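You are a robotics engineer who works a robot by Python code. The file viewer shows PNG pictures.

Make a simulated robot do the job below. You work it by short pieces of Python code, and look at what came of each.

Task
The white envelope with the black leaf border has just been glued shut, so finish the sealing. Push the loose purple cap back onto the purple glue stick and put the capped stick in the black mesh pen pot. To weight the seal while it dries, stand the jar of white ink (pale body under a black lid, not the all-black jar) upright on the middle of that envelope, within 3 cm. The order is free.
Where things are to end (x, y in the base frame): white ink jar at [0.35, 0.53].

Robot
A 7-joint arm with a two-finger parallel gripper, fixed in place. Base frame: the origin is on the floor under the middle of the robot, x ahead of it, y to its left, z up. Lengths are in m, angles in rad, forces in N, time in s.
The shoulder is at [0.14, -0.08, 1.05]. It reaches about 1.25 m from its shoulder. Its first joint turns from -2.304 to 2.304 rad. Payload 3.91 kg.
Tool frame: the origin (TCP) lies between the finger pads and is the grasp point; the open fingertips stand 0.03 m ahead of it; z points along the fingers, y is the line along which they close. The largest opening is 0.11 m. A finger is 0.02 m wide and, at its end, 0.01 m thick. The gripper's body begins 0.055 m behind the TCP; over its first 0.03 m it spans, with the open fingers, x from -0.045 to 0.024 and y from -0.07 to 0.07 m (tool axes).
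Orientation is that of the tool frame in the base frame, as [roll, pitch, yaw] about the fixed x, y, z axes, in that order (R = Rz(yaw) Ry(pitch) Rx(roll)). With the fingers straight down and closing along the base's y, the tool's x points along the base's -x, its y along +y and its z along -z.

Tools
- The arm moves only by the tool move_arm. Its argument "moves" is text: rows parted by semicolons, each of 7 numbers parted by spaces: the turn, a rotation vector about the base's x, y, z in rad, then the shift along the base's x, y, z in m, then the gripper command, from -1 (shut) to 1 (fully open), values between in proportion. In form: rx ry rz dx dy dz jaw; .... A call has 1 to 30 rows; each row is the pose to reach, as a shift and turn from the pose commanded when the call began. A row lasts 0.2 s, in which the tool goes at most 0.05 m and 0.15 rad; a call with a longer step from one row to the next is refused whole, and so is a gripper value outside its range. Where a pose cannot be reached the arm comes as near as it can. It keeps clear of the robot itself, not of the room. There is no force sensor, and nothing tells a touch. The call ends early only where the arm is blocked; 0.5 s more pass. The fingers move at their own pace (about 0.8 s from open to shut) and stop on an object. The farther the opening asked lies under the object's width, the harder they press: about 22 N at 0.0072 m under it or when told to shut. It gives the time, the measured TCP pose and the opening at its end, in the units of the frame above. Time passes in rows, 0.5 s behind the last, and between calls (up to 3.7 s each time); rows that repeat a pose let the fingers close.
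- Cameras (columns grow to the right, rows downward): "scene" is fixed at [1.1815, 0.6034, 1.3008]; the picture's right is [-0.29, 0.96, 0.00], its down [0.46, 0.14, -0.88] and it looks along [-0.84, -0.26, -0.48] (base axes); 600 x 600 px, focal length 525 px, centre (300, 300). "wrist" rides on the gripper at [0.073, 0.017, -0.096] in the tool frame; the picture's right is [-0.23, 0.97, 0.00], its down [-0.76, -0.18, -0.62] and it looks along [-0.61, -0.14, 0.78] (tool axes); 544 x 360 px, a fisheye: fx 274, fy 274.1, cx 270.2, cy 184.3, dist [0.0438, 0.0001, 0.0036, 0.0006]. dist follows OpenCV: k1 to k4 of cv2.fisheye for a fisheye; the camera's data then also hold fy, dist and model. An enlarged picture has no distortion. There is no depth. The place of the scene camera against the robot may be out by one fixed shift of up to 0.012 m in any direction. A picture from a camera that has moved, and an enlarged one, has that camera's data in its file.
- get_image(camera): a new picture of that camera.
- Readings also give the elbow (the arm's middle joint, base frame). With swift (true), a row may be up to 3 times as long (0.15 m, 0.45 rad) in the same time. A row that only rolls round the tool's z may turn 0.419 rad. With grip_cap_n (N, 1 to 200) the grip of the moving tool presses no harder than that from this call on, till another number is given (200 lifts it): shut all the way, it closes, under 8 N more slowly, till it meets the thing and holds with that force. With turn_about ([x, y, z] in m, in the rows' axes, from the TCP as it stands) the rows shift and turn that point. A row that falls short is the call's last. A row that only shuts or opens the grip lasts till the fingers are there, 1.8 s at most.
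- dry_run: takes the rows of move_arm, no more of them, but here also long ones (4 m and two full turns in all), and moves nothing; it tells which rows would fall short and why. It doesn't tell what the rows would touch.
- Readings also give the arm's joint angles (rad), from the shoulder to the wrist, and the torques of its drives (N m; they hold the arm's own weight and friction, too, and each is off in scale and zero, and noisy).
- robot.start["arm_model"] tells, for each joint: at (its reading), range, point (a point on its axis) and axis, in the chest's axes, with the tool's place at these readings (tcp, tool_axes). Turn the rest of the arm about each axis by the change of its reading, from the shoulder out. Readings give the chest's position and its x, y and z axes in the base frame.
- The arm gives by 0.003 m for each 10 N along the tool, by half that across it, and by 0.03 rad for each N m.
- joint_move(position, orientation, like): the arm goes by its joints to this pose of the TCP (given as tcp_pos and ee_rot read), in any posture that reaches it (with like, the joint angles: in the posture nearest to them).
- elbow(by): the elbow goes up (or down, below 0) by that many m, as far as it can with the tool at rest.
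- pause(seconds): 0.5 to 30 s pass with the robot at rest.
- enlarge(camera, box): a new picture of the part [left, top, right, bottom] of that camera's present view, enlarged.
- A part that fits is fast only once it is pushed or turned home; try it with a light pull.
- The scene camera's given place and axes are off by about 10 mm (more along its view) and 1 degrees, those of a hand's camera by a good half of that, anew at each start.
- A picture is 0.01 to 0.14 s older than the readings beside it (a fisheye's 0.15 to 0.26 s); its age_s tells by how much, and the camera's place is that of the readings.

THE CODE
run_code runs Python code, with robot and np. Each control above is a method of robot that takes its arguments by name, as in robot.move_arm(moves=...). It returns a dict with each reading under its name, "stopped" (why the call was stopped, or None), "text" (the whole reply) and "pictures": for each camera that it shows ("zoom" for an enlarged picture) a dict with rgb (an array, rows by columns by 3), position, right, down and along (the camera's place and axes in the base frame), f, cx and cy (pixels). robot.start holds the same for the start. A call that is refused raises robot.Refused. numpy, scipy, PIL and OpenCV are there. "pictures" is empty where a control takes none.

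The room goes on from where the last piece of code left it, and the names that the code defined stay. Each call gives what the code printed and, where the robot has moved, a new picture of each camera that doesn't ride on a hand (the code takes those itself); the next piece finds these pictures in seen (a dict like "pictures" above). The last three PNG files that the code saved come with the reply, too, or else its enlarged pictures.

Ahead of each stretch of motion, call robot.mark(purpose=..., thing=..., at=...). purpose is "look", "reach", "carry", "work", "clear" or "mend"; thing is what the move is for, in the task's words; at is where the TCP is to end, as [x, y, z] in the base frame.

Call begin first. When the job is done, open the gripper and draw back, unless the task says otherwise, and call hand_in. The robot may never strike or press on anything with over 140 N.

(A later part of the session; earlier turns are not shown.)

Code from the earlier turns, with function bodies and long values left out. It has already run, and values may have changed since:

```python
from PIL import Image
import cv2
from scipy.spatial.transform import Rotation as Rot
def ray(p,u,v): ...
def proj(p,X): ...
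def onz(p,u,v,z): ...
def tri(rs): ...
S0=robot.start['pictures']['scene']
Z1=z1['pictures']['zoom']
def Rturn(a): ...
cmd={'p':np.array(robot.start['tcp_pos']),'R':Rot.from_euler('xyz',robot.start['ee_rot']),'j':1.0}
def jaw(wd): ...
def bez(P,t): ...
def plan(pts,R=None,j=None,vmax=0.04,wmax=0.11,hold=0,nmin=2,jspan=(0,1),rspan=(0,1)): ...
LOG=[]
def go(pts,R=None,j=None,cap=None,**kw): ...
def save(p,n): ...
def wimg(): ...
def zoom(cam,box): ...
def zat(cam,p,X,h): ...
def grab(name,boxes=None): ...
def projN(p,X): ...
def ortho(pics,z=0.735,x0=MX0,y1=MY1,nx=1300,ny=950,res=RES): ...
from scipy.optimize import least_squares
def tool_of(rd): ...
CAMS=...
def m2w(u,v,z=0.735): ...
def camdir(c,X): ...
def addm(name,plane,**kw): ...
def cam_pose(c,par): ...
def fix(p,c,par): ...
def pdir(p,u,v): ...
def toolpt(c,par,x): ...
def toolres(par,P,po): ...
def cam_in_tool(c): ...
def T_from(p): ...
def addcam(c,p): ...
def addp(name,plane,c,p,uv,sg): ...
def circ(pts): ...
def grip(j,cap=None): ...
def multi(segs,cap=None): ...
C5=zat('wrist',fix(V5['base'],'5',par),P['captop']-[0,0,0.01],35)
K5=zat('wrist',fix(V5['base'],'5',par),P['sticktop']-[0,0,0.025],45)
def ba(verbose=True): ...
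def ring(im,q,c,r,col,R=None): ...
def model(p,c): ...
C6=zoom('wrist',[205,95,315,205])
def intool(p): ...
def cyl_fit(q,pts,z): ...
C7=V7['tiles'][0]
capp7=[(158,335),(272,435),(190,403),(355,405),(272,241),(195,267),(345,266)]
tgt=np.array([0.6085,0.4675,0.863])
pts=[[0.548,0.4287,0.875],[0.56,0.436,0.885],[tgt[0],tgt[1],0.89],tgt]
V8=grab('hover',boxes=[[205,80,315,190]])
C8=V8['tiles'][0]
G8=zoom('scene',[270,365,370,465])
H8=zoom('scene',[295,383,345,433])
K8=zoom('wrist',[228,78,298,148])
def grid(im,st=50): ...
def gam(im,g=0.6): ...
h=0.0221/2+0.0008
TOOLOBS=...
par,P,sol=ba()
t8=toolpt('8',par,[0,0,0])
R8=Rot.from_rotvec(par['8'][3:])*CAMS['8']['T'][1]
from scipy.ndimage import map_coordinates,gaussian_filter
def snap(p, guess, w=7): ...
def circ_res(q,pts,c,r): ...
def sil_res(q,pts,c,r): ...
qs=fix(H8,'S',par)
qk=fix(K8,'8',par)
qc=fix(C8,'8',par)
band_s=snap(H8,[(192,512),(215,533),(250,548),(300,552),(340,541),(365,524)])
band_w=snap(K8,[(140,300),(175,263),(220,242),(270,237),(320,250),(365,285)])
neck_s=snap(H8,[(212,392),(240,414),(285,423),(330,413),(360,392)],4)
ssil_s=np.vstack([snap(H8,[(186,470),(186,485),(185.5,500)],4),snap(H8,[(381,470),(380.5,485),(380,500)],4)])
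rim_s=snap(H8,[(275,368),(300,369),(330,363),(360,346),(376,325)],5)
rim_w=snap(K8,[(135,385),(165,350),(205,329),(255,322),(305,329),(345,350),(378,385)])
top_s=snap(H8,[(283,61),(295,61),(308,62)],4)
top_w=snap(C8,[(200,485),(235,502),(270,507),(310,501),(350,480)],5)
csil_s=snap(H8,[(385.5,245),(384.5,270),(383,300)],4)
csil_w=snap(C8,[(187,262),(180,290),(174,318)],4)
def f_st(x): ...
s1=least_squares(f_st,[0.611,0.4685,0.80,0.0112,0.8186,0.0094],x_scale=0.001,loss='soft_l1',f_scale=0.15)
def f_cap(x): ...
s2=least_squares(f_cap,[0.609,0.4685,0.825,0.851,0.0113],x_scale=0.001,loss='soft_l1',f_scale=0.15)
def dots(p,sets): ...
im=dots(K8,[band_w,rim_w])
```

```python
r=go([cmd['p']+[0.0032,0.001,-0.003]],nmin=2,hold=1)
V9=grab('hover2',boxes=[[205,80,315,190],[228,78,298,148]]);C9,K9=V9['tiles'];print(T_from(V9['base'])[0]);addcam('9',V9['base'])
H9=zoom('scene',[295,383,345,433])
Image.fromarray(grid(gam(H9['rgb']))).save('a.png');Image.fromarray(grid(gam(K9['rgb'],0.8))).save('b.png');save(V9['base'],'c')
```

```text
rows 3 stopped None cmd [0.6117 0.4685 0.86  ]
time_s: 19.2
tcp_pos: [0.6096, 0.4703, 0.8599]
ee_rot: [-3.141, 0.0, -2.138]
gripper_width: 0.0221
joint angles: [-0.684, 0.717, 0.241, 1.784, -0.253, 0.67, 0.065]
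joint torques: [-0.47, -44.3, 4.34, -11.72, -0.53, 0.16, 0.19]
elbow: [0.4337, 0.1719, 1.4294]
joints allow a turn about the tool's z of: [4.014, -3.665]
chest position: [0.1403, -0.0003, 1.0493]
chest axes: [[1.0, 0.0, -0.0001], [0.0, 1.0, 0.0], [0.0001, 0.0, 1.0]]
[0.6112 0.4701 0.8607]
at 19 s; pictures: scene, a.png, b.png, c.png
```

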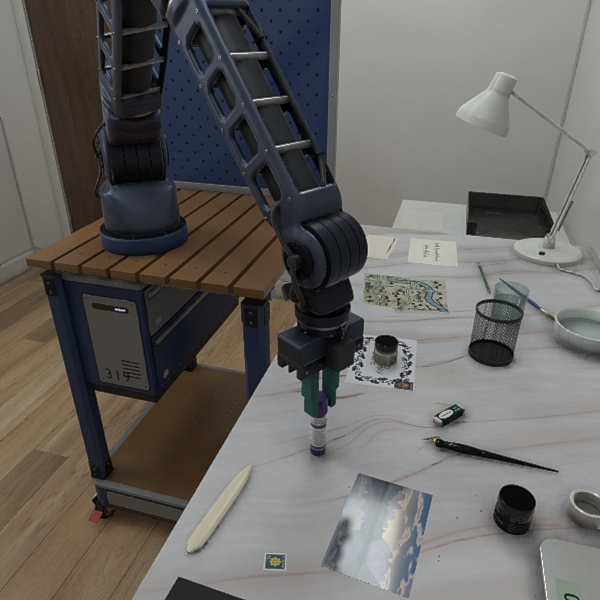

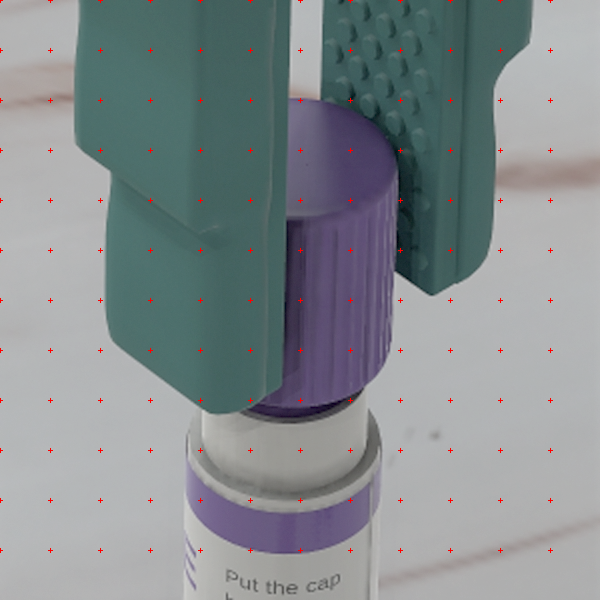

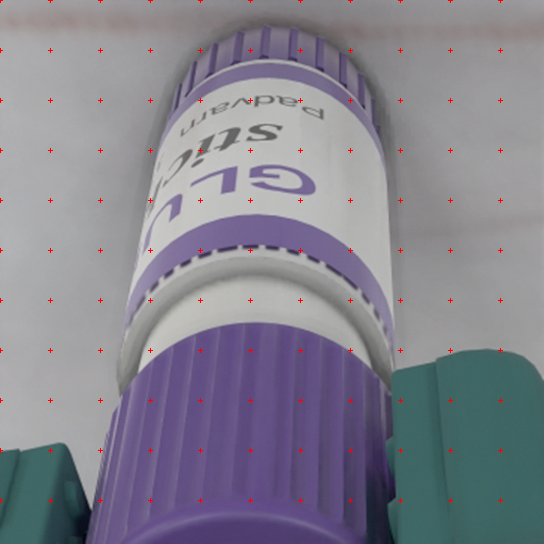

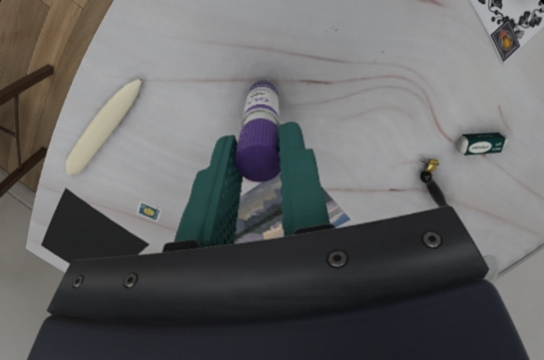

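```python
def tshift(a,b,box,rng=60):
    x0,y0,x1,y1=box;A=cv2.cvtColor(gam(a['rgb']),cv2.COLOR_RGB2GRAY).astype(np.float32);B=cv2.cvtColor(gam(b['rgb']),cv2.COLOR_RGB2GRAY).astype(np.float32)
    r=cv2.matchTemplate(B,A[y0:y1,x0:x1],cv2.TM_CCOEFF_NORMED);j,i=np.unravel_index(r.argmax(),r.shape)
    f=lambda l,c,h:(l-h)/(2*(l-2*c+h))
    return np.array([i+f(*r[j,i-1:i+2])-x0,j+f(*r[j-1:j+2,i])-y0]),r.max()
ds,sc=tshift(H8,H9,(270,40,490,250));print('scene shift of hand',ds,sc)
band_w9=snap(K9,[(142,282),(177,242),(225,220),(275,215),(325,228),(372,266)])
def f_d(d):
    q=dict(qk);q['position']=qk['position']+d
    r1=(circ_res(q,band_w9,np.r_[s1.x[:3]],s1.x[3])*1000)
    a=np.r_[s2.x[:2],s2.x[3]];r2=(proj(qs,a+d)-proj(qs,a)-ds)*0.11*5
    return np.r_[r1,r2]
q0=circ_res(qk,band_w,np.r_[s1.x[:3]],s1.x[3])*1000;print('band res 8',q0.round(2))
sd=least_squares(lambda d:f_d(d)-np.r_[q0,0,0],[0.003,0.002,-0.003],x_scale=0.001);print('hand moved',sd.x*1000,np.std(sd.fun))
print('stick - cap',(s1.x[:2]-s2.x[:2]-sd.x[:2])*1000,'gap',(s2.x[2]+sd.x[2]-s1.x[4])*1000)
# per-camera lateral checks
def lat(q,c):
    e=c[:2]-q['position'][:2];e/=np.linalg.norm(e);return np.array([e[1],-e[0]])
q9=dict(qk);q9['position']=qk['position']+sd.x
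def one(q,pts,z,r,c0):
    s=least_squares(lambda c:circ_res(q,pts,np.r_[c,z],r)*1000,c0,x_scale=0.001);return s.x
a=one(q9,band_w9,s1.x[2],s1.x[3],s1.x[:2]);b=one(q9,rim_w,s2.x[2]+sd.x[2],s2.x[4],s1.x[:2]);print('wrist only',(a-b)*1000,'lateral',(a-b)@lat(q9,a)*1000,lat(q9,a))
a=one(qs,band_s,s1.x[2],s1.x[3],s1.x[:2]);b=one(qs,rim_s+ds,s2.x[2]+sd.x[2],s2.x[4],s1.x[:2]);print('scene only',(a-b)*1000,'lateral',(a-b)@lat(qs,a)*1000,lat(qs,a))
```

```text
scene shift of hand [ 9.2522 37.2323] 0.9815904
band res 8 [-0.25 -0.23 -0.26 -0.23 -0.24 -0.24 -0.21 -0.19 -0.18 -0.13 -0.15 -0.11
 -0.07 -0.07  0.    0.    0.05  0.08  0.1   0.16  0.17  0.22  0.23  0.24
  0.26]
hand moved [ 2.6321  1.7957 -2.9338] 0.061836204544590746
stick - cap [ 0.8811 -0.4896] gap 3.2575190047275937
wrist only [ 0.7388 -0.2267] lateral 0.6405933601931887 [ 0.6283 -0.778 ]
scene only [ 0.7385 -0.2878] lateral -0.4539880198021234 [-0.236   0.9718]
at 19 s; pictures: none, as the robot has not moved
```

```python
robot.mark(purpose='work',thing='purple cap onto the purple glue stick',at=[0.6116,0.4687,0.846])
def rows(ds,j=-1):
    r=robot.move_arm(moves='; '.join('0 0 0 %.5f %.5f %.5f %.4f'%(*d,j) for d in ds));LOG.append(r);print(r['stopped']);print(r['text'])
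    cmd['p']=cmd['p']+np.array(ds[-1]);cmd['j']=j;return r
r=rows([[0.0008,-0.0004,-0.001],[0.0008,-0.0004,-0.003],[0.0008,-0.0004,-0.006],[0.0008,-0.0004,-0.009]])
def look(n):
    V=grab(n,boxes=[[205,80,315,190],[228,78,298,148]]);H=zoom('scene',[295,383,345,433]);G=zoom('scene',[270,365,370,465])
    Image.fromarray(grid(gam(H['rgb']))).save('a.png');Image.fromarray(grid(gam(V['tiles'][0]['rgb'],0.8))).save('b.png');save(G,'c');print(T_from(V['base'])[0]);return V,H,G
V10,H10,G10=look('push1')
print(tshift(H9,H10,(400,80,500,290)))
```

```text
None
time_s: 20.4
tcp_pos: [0.611, 0.47, 0.8552]
ee_rot: [3.138, 0.003, -2.139]
gripper_width: 0.0221
joint angles: [-0.681, 0.726, 0.243, 1.778, -0.253, 0.667, 0.061]
joint torques: [0.96, -36.34, 2.8, -8.97, -0.67, 0.12, 0.14]
elbow: [0.436, 0.1754, 1.4259]
joints allow a turn about the tool's z of: [4.014, -3.665]
chest position: [0.1401, -0.0004, 1.0493]
chest axes: [[1.0, 0.0, 0.0002], [0.0, 1.0, 0.0001], [-0.0002, -0.0001, 1.0]]
[0.6132 0.4709 0.8561]
(array([-2.8027, 37.7703]), np.float32(0.9897048))
at 20 s; pictures: scene, a.png, b.png, c.png
```

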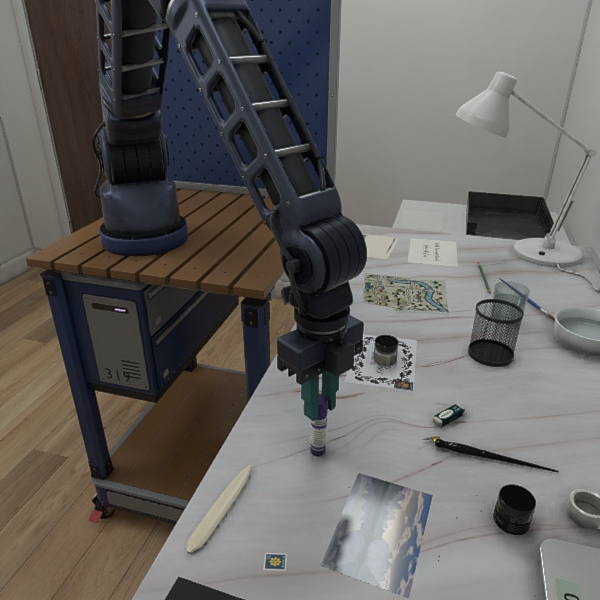

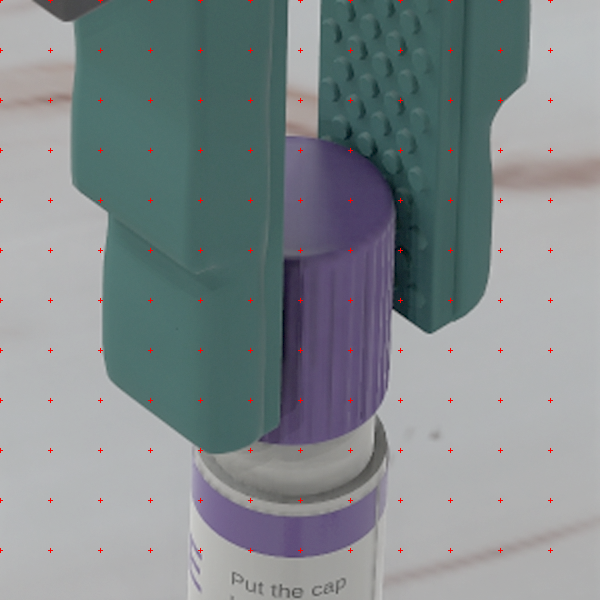

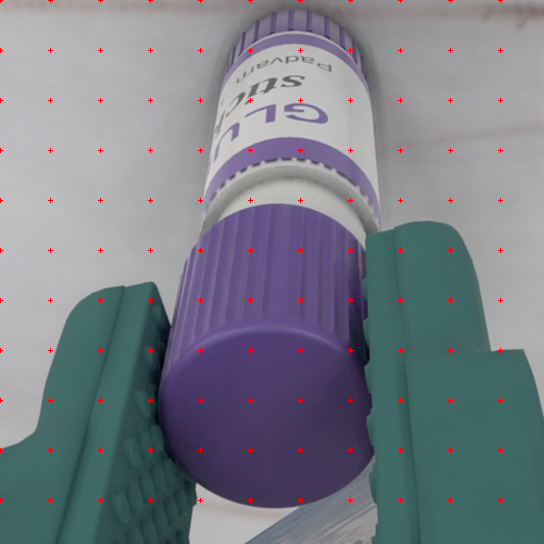

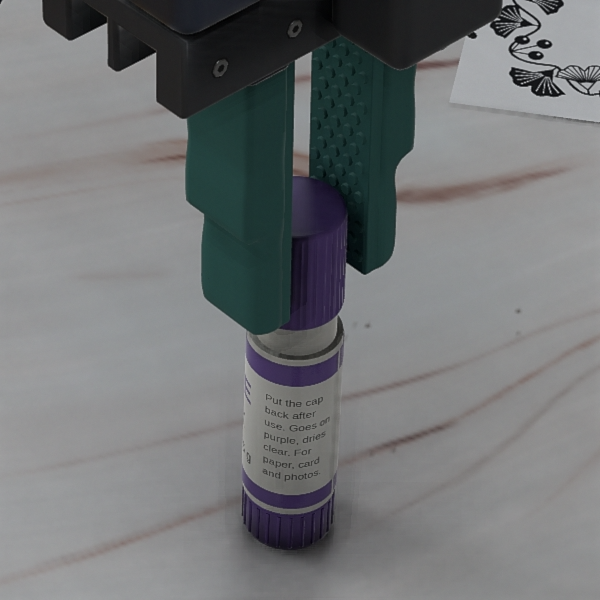

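```python
C10,K10=V10['tiles']
print('stick in scene: top',tshift(H9,H10,(190,505,380,590)),'base',tshift(G8,G10,(235,490,340,555)))
print('cap in hand',tshift(C9,C10,(180,215,350,470)))
Image.fromarray(grid(gam(K10['rgb'],0.8))).save('a.png')
def measure(K,H,bw,dcap,dstick):
    bw=snap(K,bw);q=dict(qk)
    # wrist: both in the hand's frame (pose of view 8); scene: both in the world
    bs=snap(H,(band_s+dstick)[::4],4);rs=snap(H,(rim_s+dcap)[::4],4);rw=snap(K,rim_w[::4],4)
    def f(x):
        d=x[:3];cw=np.r_[x[3:5],s2.x[2]];cs=np.r_[x[5:7],s1.x[2]]
        return np.r_[circ_res(qk,rw,cw,s2.x[4]),circ_res(qk,bw,cw+d,s1.x[3]),circ_res(qs,bs,cs,s1.x[3]),circ_res(qs,rs,cs-d,s2.x[4])]*1000
    s=least_squares(f,np.r_[0,0,-0.017,s2.x[:2],s1.x[:2]],x_scale=0.001)
    print('stick - cap',s.x[:2]*1000,'cap rim below neck top',(s1.x[4]-s1.x[2]+s.x[2])*1000,'rms',np.std(s.fun),'stick at',s.x[5:7]);return s
measure(K9,H9,band_w9[::4],ds,np.zeros(2))
d1=tshift(H9,H10,(400,80,500,290))[0];d2=tshift(H9,H10,(190,505,380,590))[0]
bw=[proj(K10|{k:qk[k] for k in('position','right','down','along')},onz(fix(C10,'8',par),*uv,0.805)) for uv in [(211,188),(235,157),(265,141),(295,138),(330,147),(365,176)]]
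measure(K10,H10,bw,ds+d1,d2)
```

```text
stick in scene: top (array([5.9231, 3.525 ]), np.float32(0.98273474)) base (array([0.3719, 1.1608]), np.float32(0.96565133))
cap in hand (array([0.093 , 0.0126]), np.float32(0.9686547))
stick - cap [ 0.7707 -0.3103] cap rim below neck top -3.1170943819805554 rms 0.10044322890952427 stick at [0.6117 0.4686]
stick - cap [-1.1226  0.2296] cap rim below neck top 0.40641763000897124 rms 0.04775771710891431 stick at [0.612  0.4696]
at 20 s; pictures: a.png
```

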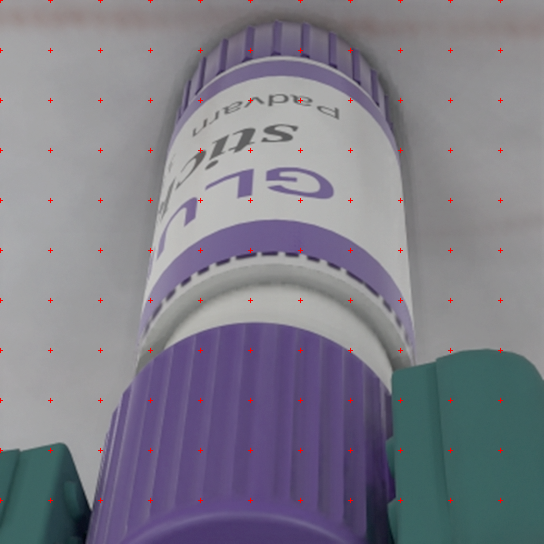

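```python
robot.mark(purpose='mend',thing='purple cap onto the purple glue stick',at=[0.6116,0.4687,0.8585])
r=rows([[0,0,0.004],[-0.0003,0.0001,0.0075],[-0.0007,0.0002,0.0075]])
def auto(V,H):
    C,K=V['tiles']
    d1=tshift(H9,H,(400,80,500,290));d2=tshift(H9,H,(190,505,380,590));d3=tshift(K9,K,(190,110,350,235))
    print('hand shift',d1,'stick shift',d2,'stick in wrist',d3,'cap in hand',tshift(C9,C,(180,215,350,470)))
    return measure(K,H,band_w9[::4]+d3[0],ds+d1[0],d2[0])
V11,H11,G11=look('reset');m=auto(V11,H11)
```

```text
None
time_s: 21.1
tcp_pos: [0.612, 0.4695, 0.8584]
ee_rot: [-3.142, 0.0, -2.139]
gripper_width: 0.0221
joint angles: [-0.682, 0.721, 0.239, 1.78, -0.255, 0.672, 0.063]
joint torques: [0.02, -45.02, 5.23, -12.29, -0.32, 0.18, 0.11]
elbow: [0.4354, 0.1712, 1.4312]
joints allow a turn about the tool's z of: [4.014, -3.665]
chest position: [0.1403, -0.0003, 1.0493]
chest axes: [[1.0, 0.0, -0.0001], [0.0, 1.0, 0.0], [0.0001, 0.0, 1.0]]
[0.6128 0.4699 0.8579]
hand shift (array([ 1.5163, 24.9715]), np.float32(0.9895789)) stick shift (array([-0.4019, -1.4047]), np.float32(0.9857142)) stick in wrist (array([8.0462, 2.695 ]), np.float32(0.8424806)) cap in hand (array([0.1204, 0.0202]), np.float32(0.9827514))
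stick - cap [-0.1789 -0.4673] cap rim below neck top -0.09986507816520454 rms 0.08962726340343462 stick at [0.6114 0.4686]
at 21 s; pictures: scene, a.png, b.png, c.png
```

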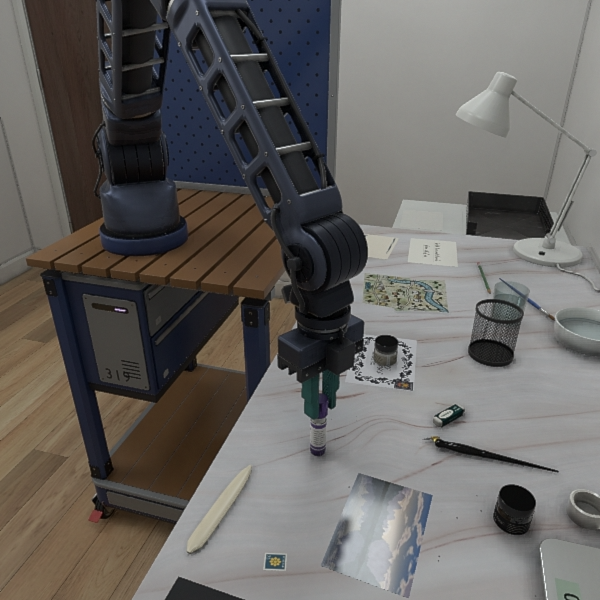

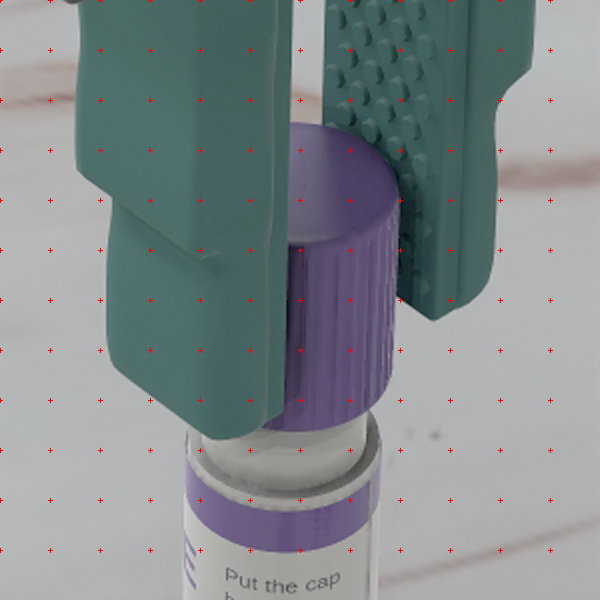

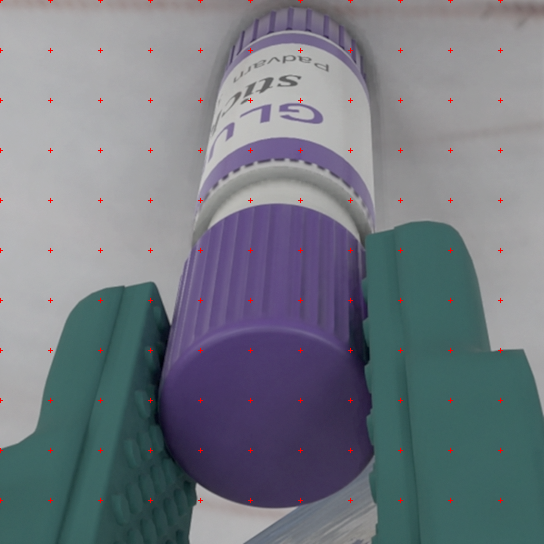

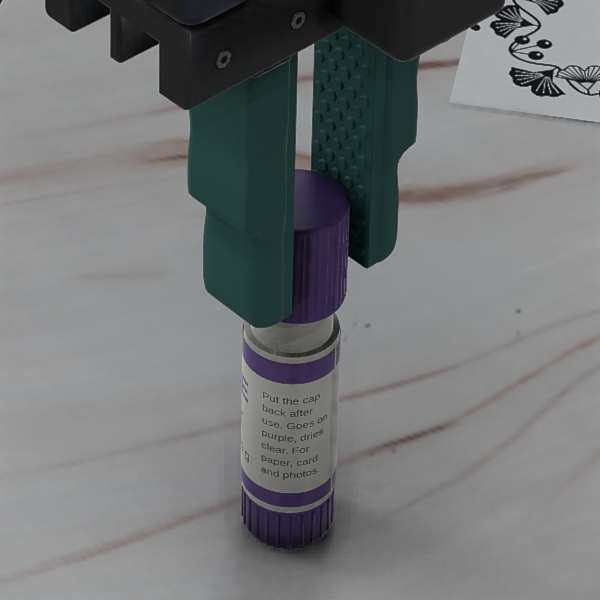

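```python
def az(q,pts):
    return np.array([np.arctan2(*ray(q,*uv)[1][1::-1]) for uv in pts])
def width(q,L,Rr,c):
    a,b=az(q,L),az(q,Rr);D=np.linalg.norm(np.array(c[:2])-q['position'][:2]);return D*np.sin(abs(a.mean()-b.mean())/2)*1000,np.std(a)*D*1000,np.std(b)*D*1000,(a.mean()+b.mean())/2
q=fix(Z1,'S',par)
L=snap(Z1,[(159.5,235),(159.5,265),(160,295)],3);Rr=snap(Z1,[(249.5,222),(249.5,232),(249.5,242)],3);print('cap Z1',width(q,L,Rr,P['captop']))
L=snap(Z1,[(243,325),(243,335),(243,345)],3);Rr=snap(Z1,[(340.5,318),(340,326),(340,335)],3);print('band Z1',width(q,L,Rr,P['sticktop']))
q=fix(C5,'5',par);L=snap(C5,[(156,222),(151,250),(146,280)],4);Rr=snap(C5,[(354,225),(356,250),(358,280)],4);print('cap C5',width(q,L,Rr,P['captop']))
q=fix(C6,'6',par);L=snap(C6,[(190,195),(182,245),(174,295)],4);Rr=snap(C6,[(395,205),(399,255),(402,305)],4);print('cap C6',width(q,L,Rr,P['captop']))
q=fix(K5,'5',par);L=snap(K5,[(175,280),(172,295),(169,310)],4);Rr=snap(K5,[(338,285),(337,300),(336,315)],4);print('band K5',width(q,L,Rr,P['sticktop']))
A=zoom('wrist',[232,100,292,160]);B=zoom('scene',[303,400,337,434])
Image.fromarray(grid(gam(A['rgb'],0.8))).save('a.png');Image.fromarray(grid(gam(B['rgb']))).save('b.png')
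Image.fromarray(gam(Z1['rgb'][170:370,150:350])).resize((600,600),Image.BICUBIC).save('c.png')
```

```text
cap Z1 (np.float64(11.640888520558908), np.float64(0.022023072051011828), np.float64(0.05857516057028509), np.float64(-2.8673172500995543))
band Z1 (np.float64(11.39177636402854), np.float64(0.32151170293242887), np.float64(0.07036324424947143), np.float64(-2.9031864393847675))
cap C5 (np.float64(11.55605801968196), np.float64(0.17505881571905418), np.float64(0.09563487288142342), np.float64(0.7309065539799662))
cap C6 (np.float64(11.565562638183003), np.float64(0.08440482457361086), np.float64(0.011913969166684323), np.float64(0.7117738606443651))
band K5 (np.float64(11.18794131689365), np.float64(0.0913239250071681), np.float64(0.16765461773602275), np.float64(0.6503861167396923))
at 21 s; pictures: a.png, b.png, c.png
```

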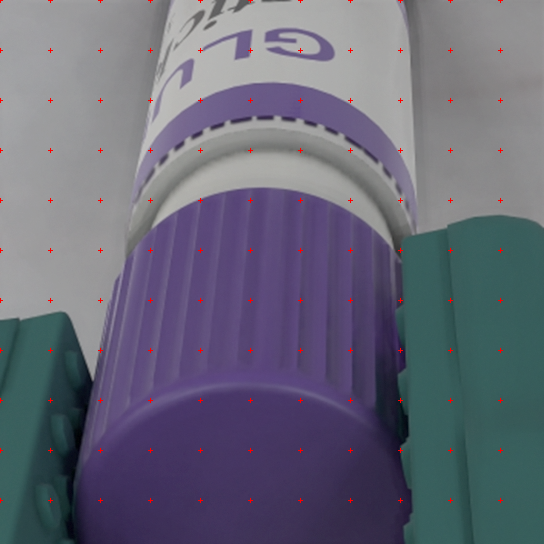

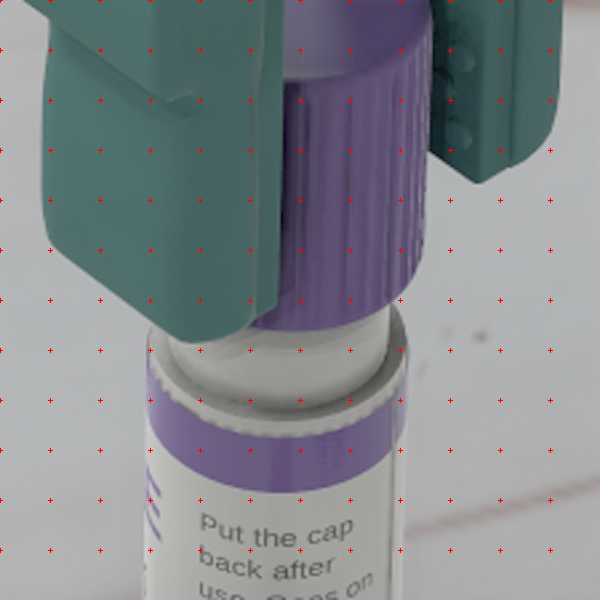

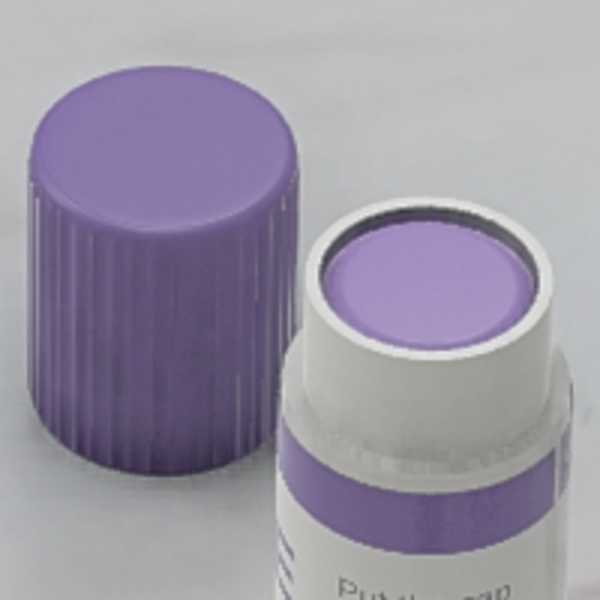

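```python
robot.mark(purpose='work',thing='purple cap onto the purple glue stick',at=[0.6114,0.4686,0.846])
r=rows([[-0.0004,-0.0006,0],[-0.0005,-0.0007,-0.0007],[-0.0005,-0.0007,-0.002],[-0.0005,-0.0007,-0.0035]])
V12,H12,G12=look('push2');m=auto(V12,H12)
```

```text
None
time_s: 22.3
tcp_pos: [0.611, 0.4689, 0.855]
ee_rot: [-3.142, 0.0, -2.139]
gripper_width: 0.0221
joint angles: [-0.682, 0.724, 0.239, 1.782, -0.255, 0.665, 0.065]
joint torques: [-0.45, -45.31, 4.7, -12.26, -0.53, 0.22, 0.23]
elbow: [0.4362, 0.1773, 1.427]
joints allow a turn about the tool's z of: [4.014, -3.665]
chest position: [0.1403, -0.0003, 1.0493]
chest axes: [[1.0, 0.0, -0.0001], [0.0, 1.0, 0.0], [0.0001, 0.0, 1.0]]
[0.6115 0.4697 0.8544]
hand shift (array([-8.2229, 37.2904]), np.float32(0.9914546)) stick shift (array([-0.4231,  1.2368]), np.float32(0.9875754)) stick in wrist (array([12.0345,  7.3776]), np.float32(0.92047536)) cap in hand (array([0.1231, 0.0345]), np.float32(0.97460204))
stick - cap [-0.7168  0.0241] cap rim below neck top 0.8879880364306391 rms 0.054120743456956236 stick at [0.6119 0.4686]
at 22 s; pictures: scene, a.png, b.png, c.png
```

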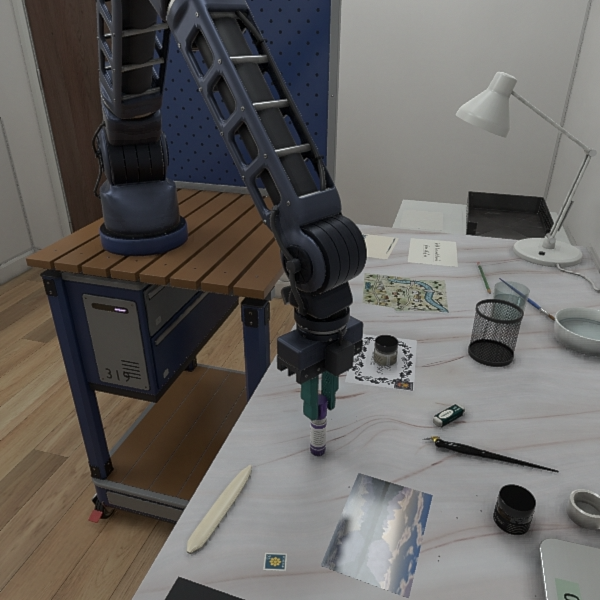

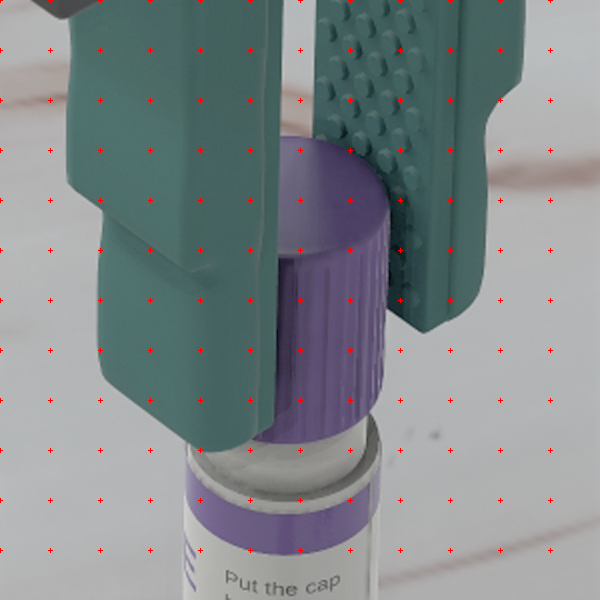

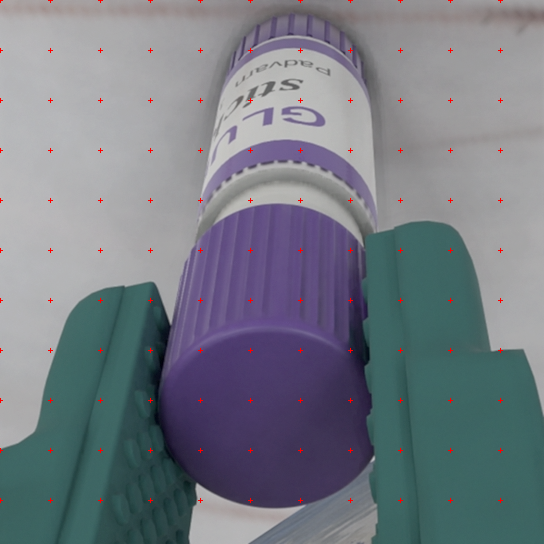

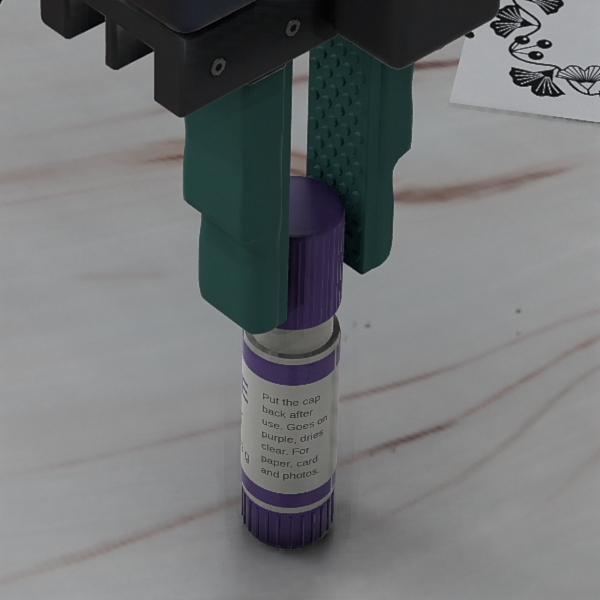

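```python
r=rows([[-0.0004,0,-0.0005],[-0.0006,0,-0.002],[-0.0006,0,-0.004]])
V13,H13,G13=look('push3');m=auto(V13,H13)
```

```text
None
time_s: 23.4
tcp_pos: [0.6114, 0.4686, 0.8508]
ee_rot: [-3.142, 0.0, -2.139]
gripper_width: 0.0221
joint angles: [-0.684, 0.728, 0.237, 1.785, -0.257, 0.658, 0.066]
joint torques: [-0.32, -44.93, 4.27, -11.88, -0.41, 0.27, 0.05]
elbow: [0.4359, 0.1736, 1.4238]
joints allow a turn about the tool's z of: [4.014, -3.665]
chest position: [0.1403, -0.0003, 1.0493]
chest axes: [[1.0, 0.0, -0.0001], [0.0, 1.0, 0.0], [0.0001, 0.0, 1.0]]
[0.6121 0.4687 0.8511]
hand shift (array([-9.9139, 62.7603]), np.float32(0.9896828)) stick shift (array([0.008 , 0.0396]), np.float32(0.9985232)) stick in wrist (array([ 9.2698, 30.5894]), np.float32(0.7676936)) cap in hand (array([-0.0098, -0.1493]), np.float32(0.95834297))
stick - cap [-0.4339  0.1854] cap rim below neck top 5.05691336840893 rms 0.0720026026098903 stick at [0.6117 0.4687]
at 23 s; pictures: scene, a.png, b.png, c.png
```

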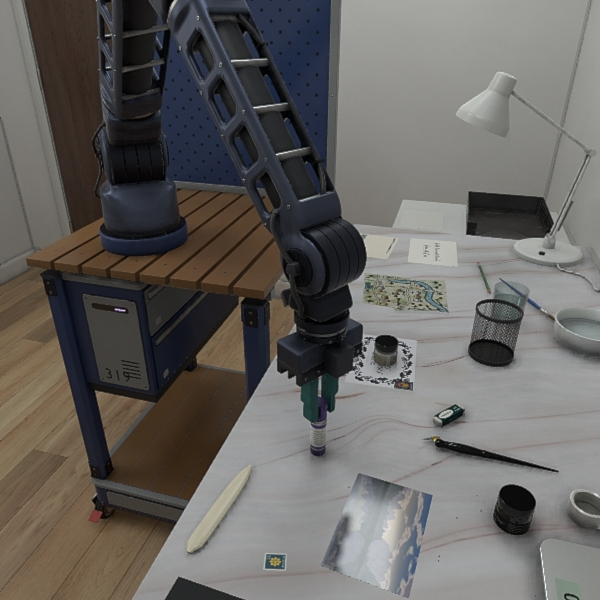

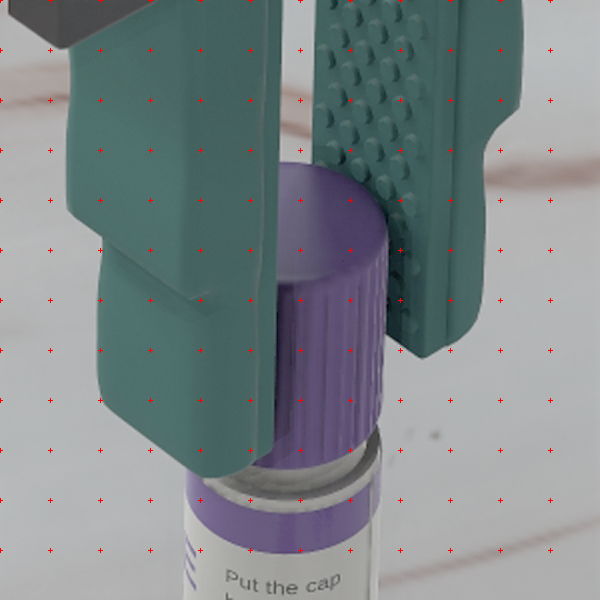

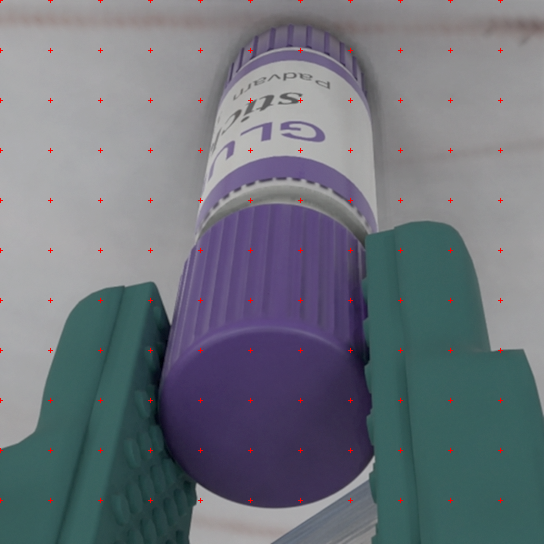

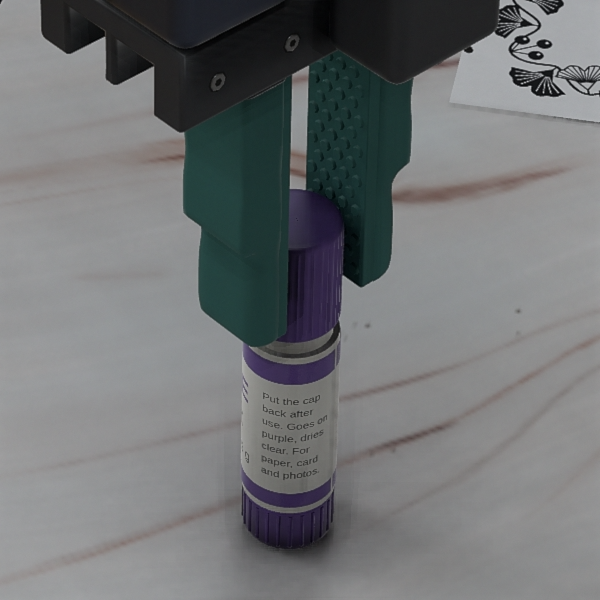

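```python
r=rows([[-0.0001,0,-0.003],[-0.0003,-0.0001,-0.006],[-0.0006,-0.0004,-0.009],[-0.0009,-0.0007,-0.012],[-0.0009,-0.0007,-0.012]])
V14,H14,G14=look('press')
print('hand',tshift(H9,H14,(400,80,500,290)),'stick',tshift(H9,H14,(190,520,380,590)),'cap in hand',tshift(C9,V14['tiles'][0],(180,235,350,470)))
```

```text
None
time_s: 24.5
tcp_pos: [0.6098, 0.4683, 0.8455]
ee_rot: [3.141, 0.003, -2.14]
gripper_width: 0.0221
joint angles: [-0.688, 0.735, 0.234, 1.787, -0.26, 0.646, 0.068]
joint torques: [-0.09, -32.38, 3.06, -7.07, -0.41, 0.45, 0.18]
elbow: [0.442, 0.1779, 1.4241]
joints allow a turn about the tool's z of: [4.014, -3.665]
chest position: [0.14, -0.0005, 1.0493]
chest axes: [[1.0, 0.0, 0.0002], [0.0, 1.0, 0.0002], [-0.0002, -0.0002, 1.0]]
[0.6119 0.4707 0.8468]
hand (array([-10.3543,  93.8951]), np.float32(0.9853854)) stick (array([-0.6771,  1.9271]), np.float32(0.99067444)) cap in hand (array([0.0463, 0.0484]), np.float32(0.9885038))
at 25 s; pictures: scene, a.png, b.png, c.png
```

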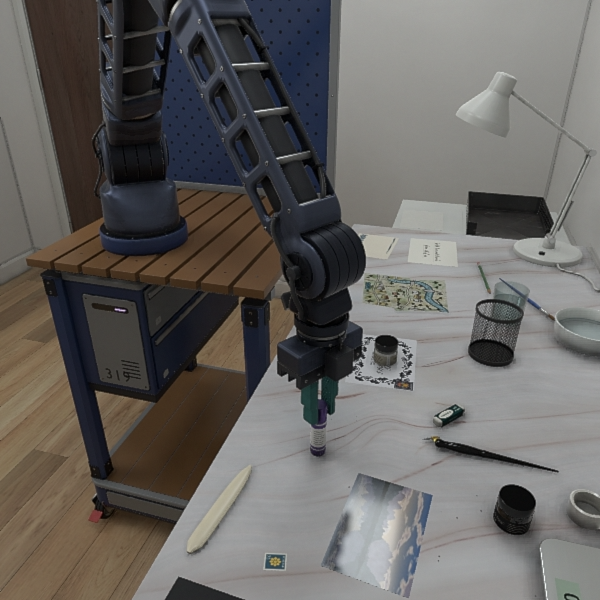

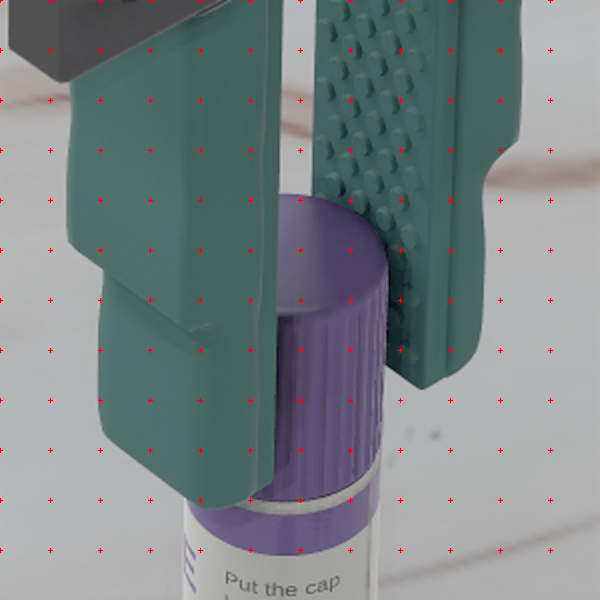

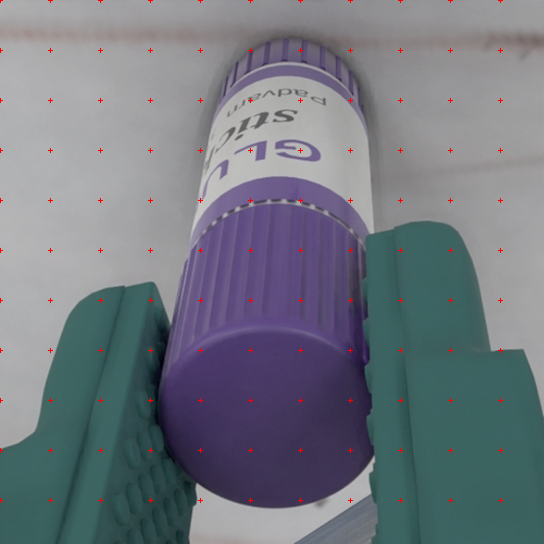

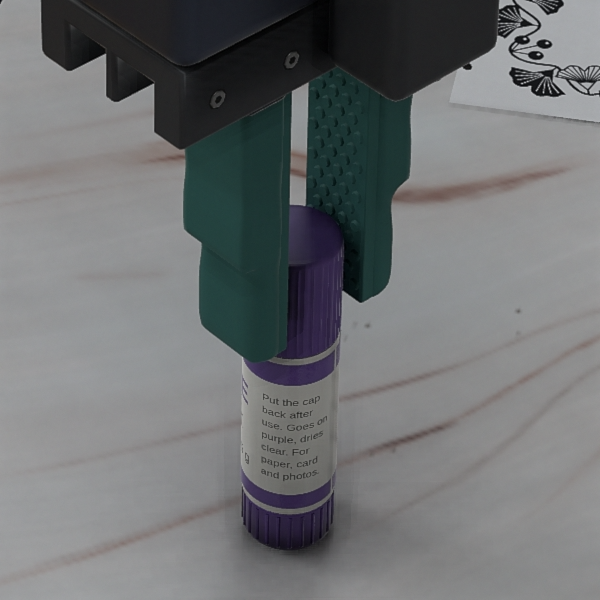

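```python
B2=zoom('scene',[303,400,337,434])
Image.fromarray(np.hstack([gam(B['rgb'][250:550,100:450]),gam(B2['rgb'][250:550,100:450])])).save('a.png')
PZ=zoom('scene',[450,280,545,375]);Image.fromarray(grid(PZ['rgb'])).save('b.png')
```

```text
at 25 s; pictures: a.png, b.png
```

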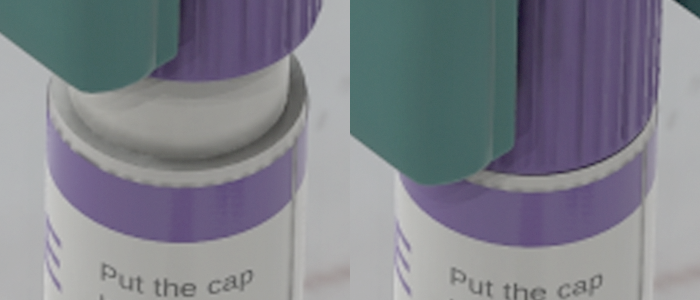

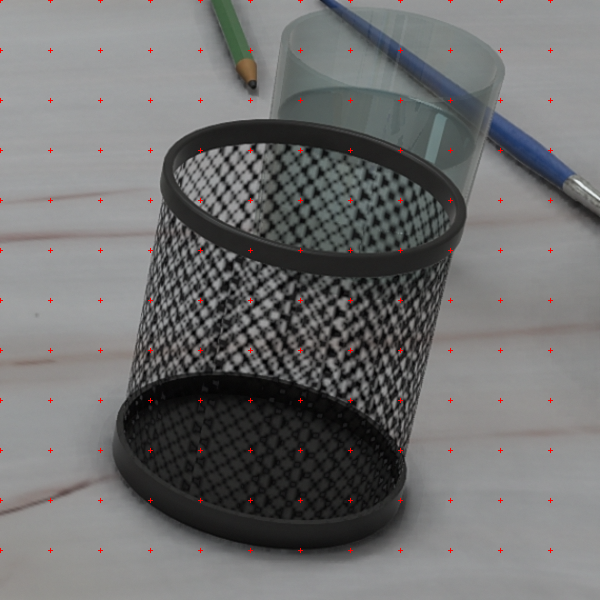

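```python
qp=fix(PZ,'S',par)
base=snap(PZ,[(115,465),(150,505),(210,535),(280,548),(350,541),(395,517)],4)
top=snap(PZ,[(168,152),(205,127),(265,119),(340,128),(410,155),(455,188)],4)
def fp(x): return np.r_[circ_res(qp,base,np.r_[x[:2],par['z']],x[2]),circ_res(qp,top,np.r_[x[:2],x[3]],x[2]-0.0005)]*1000
sp=least_squares(fp,[0.285,0.715,0.04,0.85],x_scale=0.001);print(sp.x,np.std(sp.fun))
POT=sp.x
im=PZ['rgb'].copy();ring(im,qp,np.r_[POT[:2],par['z']],POT[2],(0,255,0));ring(im,qp,np.r_[POT[:2],POT[3]],POT[2],(0,255,0));ring(im,qp,np.r_[POT[:2],POT[3]],POT[2]-0.004,(255,255,0))
Image.fromarray(im).save('a.png')
qS=fix(S0,'S',par)
# glass: top rim
gl=[(281,35),(340,7),(430,20),(504,70),(440,102),(340,82)]
for z in (0.82,0.83,0.84): print('glass',z,cyl_fit(qp,gl,z))
print('lamp base',onz(qS,546,252,0.76));
for z in (1.0,1.05,1.1): print('shade',z,onz(qS,483,122,z))
```

```text
[0.2744 0.7161 0.0411 0.8456] 0.22319865990371504
glass 0.82 (array([0.123 , 0.7503]), np.float64(0.03355016865653466))
glass 0.83 (array([0.1447, 0.7473]), np.float64(0.03285381949415596))
glass 0.84 (array([0.1664, 0.7443]), np.float64(0.03215747033178362))
lamp base [-0.2624  0.8686  0.76  ]
shade 1.0 [-0.8016  0.6767  1.    ]
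shade 1.05 [-0.4755  0.6645  1.05  ]
shade 1.1 [-0.1493  0.6524  1.1   ]
at 25 s; pictures: a.png
```

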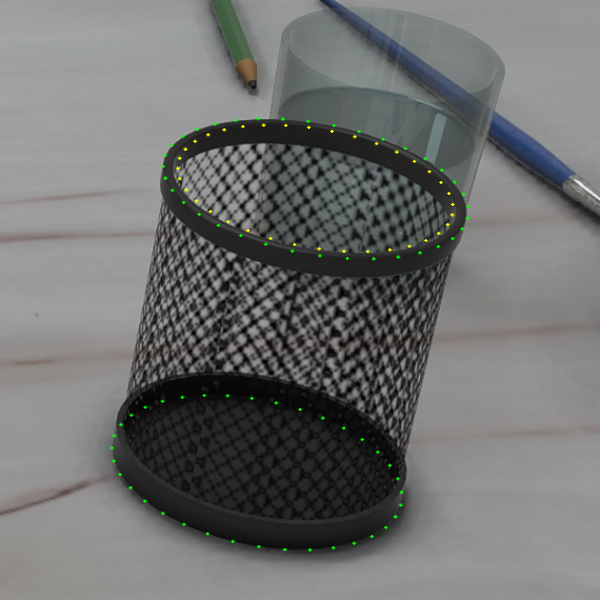

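```python
robot.mark(purpose='carry',thing='capped purple glue stick',at=[0.274,0.716,0.849])
r=go([[0.611,0.468,0.885]],vmax=0.015)
V15=grab('lifted',boxes=[[205,80,315,190]]);save(V15['tiles'][0],'a')
G15=zoom('scene',[270,365,370,465]);save(G15,'b')
print(tshift(V14['tiles'][0],V15['tiles'][0],(220,90,350,300)))
```

```text
rows 5 stopped None cmd [0.611 0.468 0.885]
time_s: 26.0
tcp_pos: [0.6103, 0.4692, 0.8833]
ee_rot: [3.142, -0.001, -2.141]
gripper_width: 0.0221
joint angles: [-0.675, 0.686, 0.25, 1.78, -0.244, 0.705, 0.054]
joint torques: [0.06, -44.88, 4.51, -13.09, -0.48, 0.13, 0.22]
elbow: [0.4281, 0.1631, 1.4396]
joints allow a turn about the tool's z of: [4.014, -3.665]
chest position: [0.1403, -0.0003, 1.0493]
chest axes: [[1.0, 0.0, -0.0001], [0.0, 1.0, 0.0], [0.0001, 0.0, 1.0]]
(array([ 0.0075, -3.277 ]), np.float32(0.96453816))
at 26 s; pictures: scene, a.png, b.png
```

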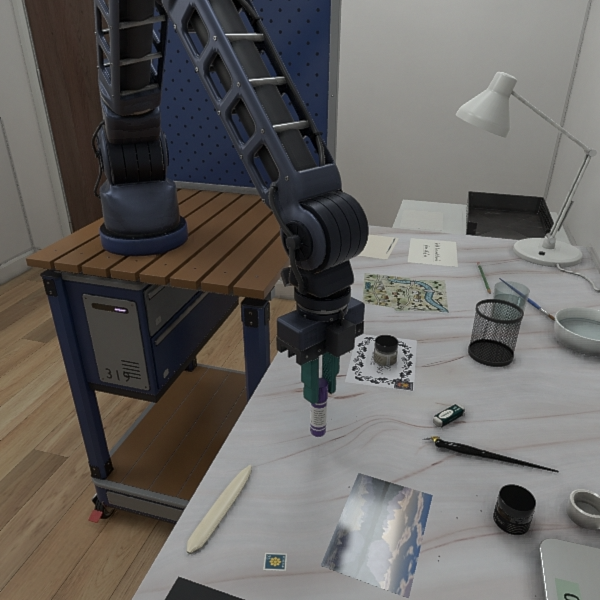

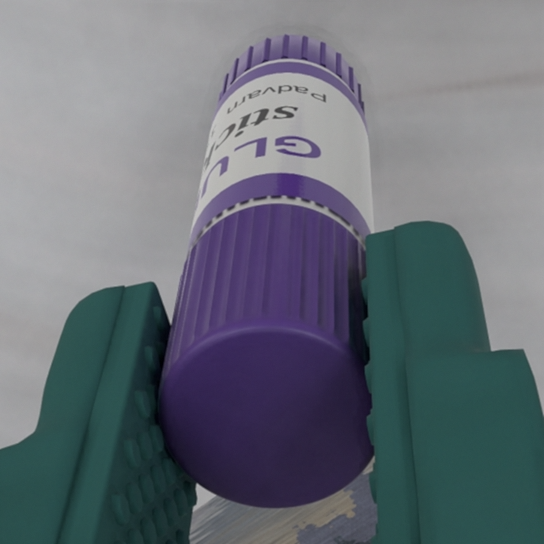

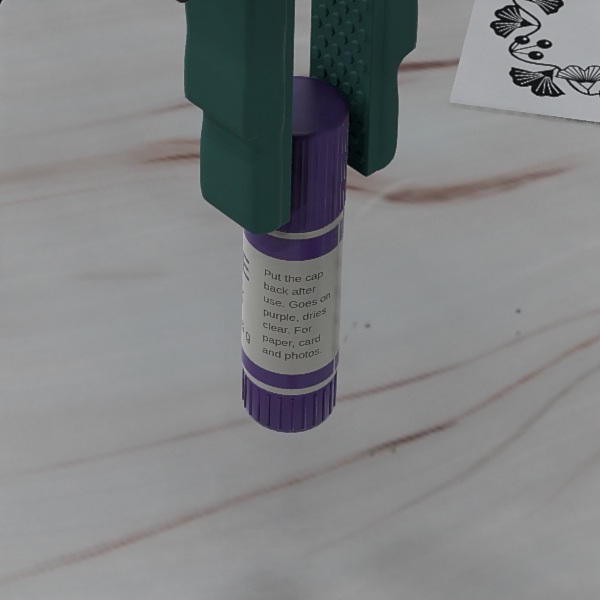

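```python
r=go([[0.60,0.476,0.96],[0.42,0.61,0.995],[0.28,0.712,0.99],[0.274,0.715,0.962]],R=Rturn(1.4),vmax=0.04,hold=0)
V16=grab('abovepot',boxes=[[170,20,370,220]]);save(V16['base'],'a');addcam('16',V16['base']);print(T_from(V16['base'])[0])
K16=V16['tiles'][0];Image.fromarray(grid(K16['rgb'])).save('b.png')
G16=zoom('scene',[440,220,570,350]);save(G16,'c')
```

```text
rows 16 stopped None cmd [0.274 0.715 0.962]
time_s: 29.6
tcp_pos: [0.273, 0.7171, 0.962]
ee_rot: [-3.139, -0.003, -1.744]
gripper_width: 0.0221
joint angles: [-1.154, 0.737, 0.382, 1.515, -0.314, 0.953, 0.232]
joint torques: [-0.84, -46.49, 6.18, -15.24, -0.44, 0.13, 0.21]
elbow: [0.2811, 0.287, 1.4232]
joints allow a turn about the tool's z of: [3.665, -3.665]
chest position: [0.1402, -0.0003, 1.0493]
chest axes: [[1.0, 0.0, 0.0], [0.0, 1.0, 0.0], [0.0, 0.0, 1.0]]
[0.2735 0.7173 0.9614]
at 30 s; pictures: scene, a.png, b.png, c.png
```

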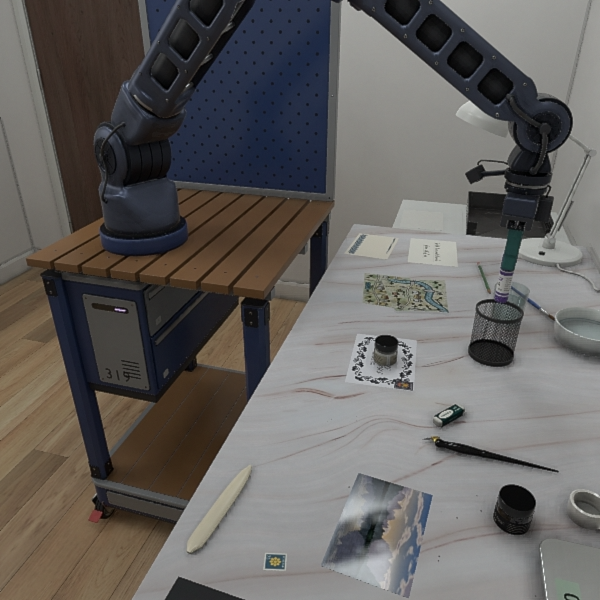

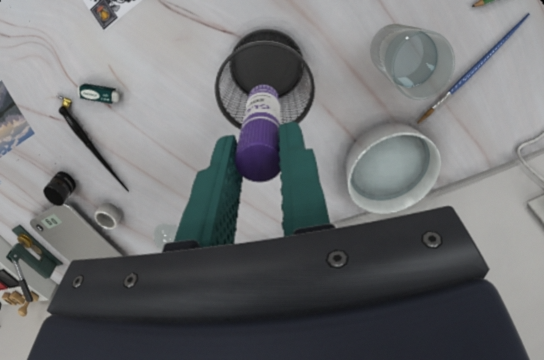

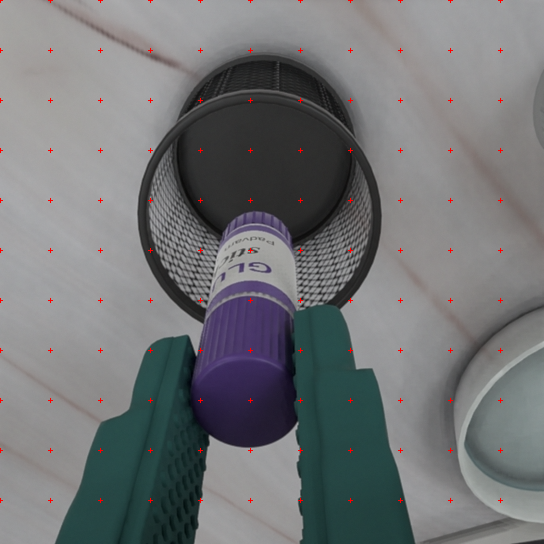

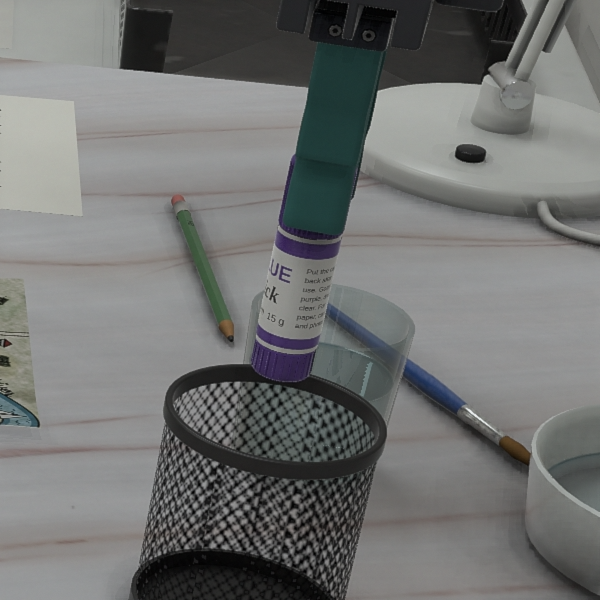

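```python
rim=snap(K16,[(190,316),(150,270),(138,210),(155,145),(200,103),(260,90),(320,106),(365,150),(381,215),(370,270),(345,305)],4)
t16,R16=CAMS['16']['T']
for z in (0.113,0.116,0.119):
    c,rad=cyl_fit(intool(K16),rim,z);print(z,c,rad,R16.apply(np.r_[c,z])+t16,'shift',R16.apply(np.r_[c-[0.001,0.0003],z]))
bs=snap(K16,[(190,100),(220,68),(265,55),(310,67),(340,98)],4)
print(cyl_fit(intool(K16),bs,0.962-0.752))
```

```text
0.113 [0.0012 0.0007] 0.04015058490614005 [0.2728 0.7158 0.8484] shift [-0.0002 -0.0006 -0.113 ]
0.116 [0.0002 0.0004] 0.04072344064382457 [0.2733 0.7168 0.8454] shift [ 0.0003  0.0004 -0.116 ]
0.119 [-0.0008  0.0001] 0.04129629638150906 [0.2738 0.7177 0.8424] shift [ 0.0008  0.0013 -0.119 ]
(array([-0.0026, -0.0002]), np.float64(0.04170044602267759))
at 30 s; pictures: none, as the robot has not moved
```

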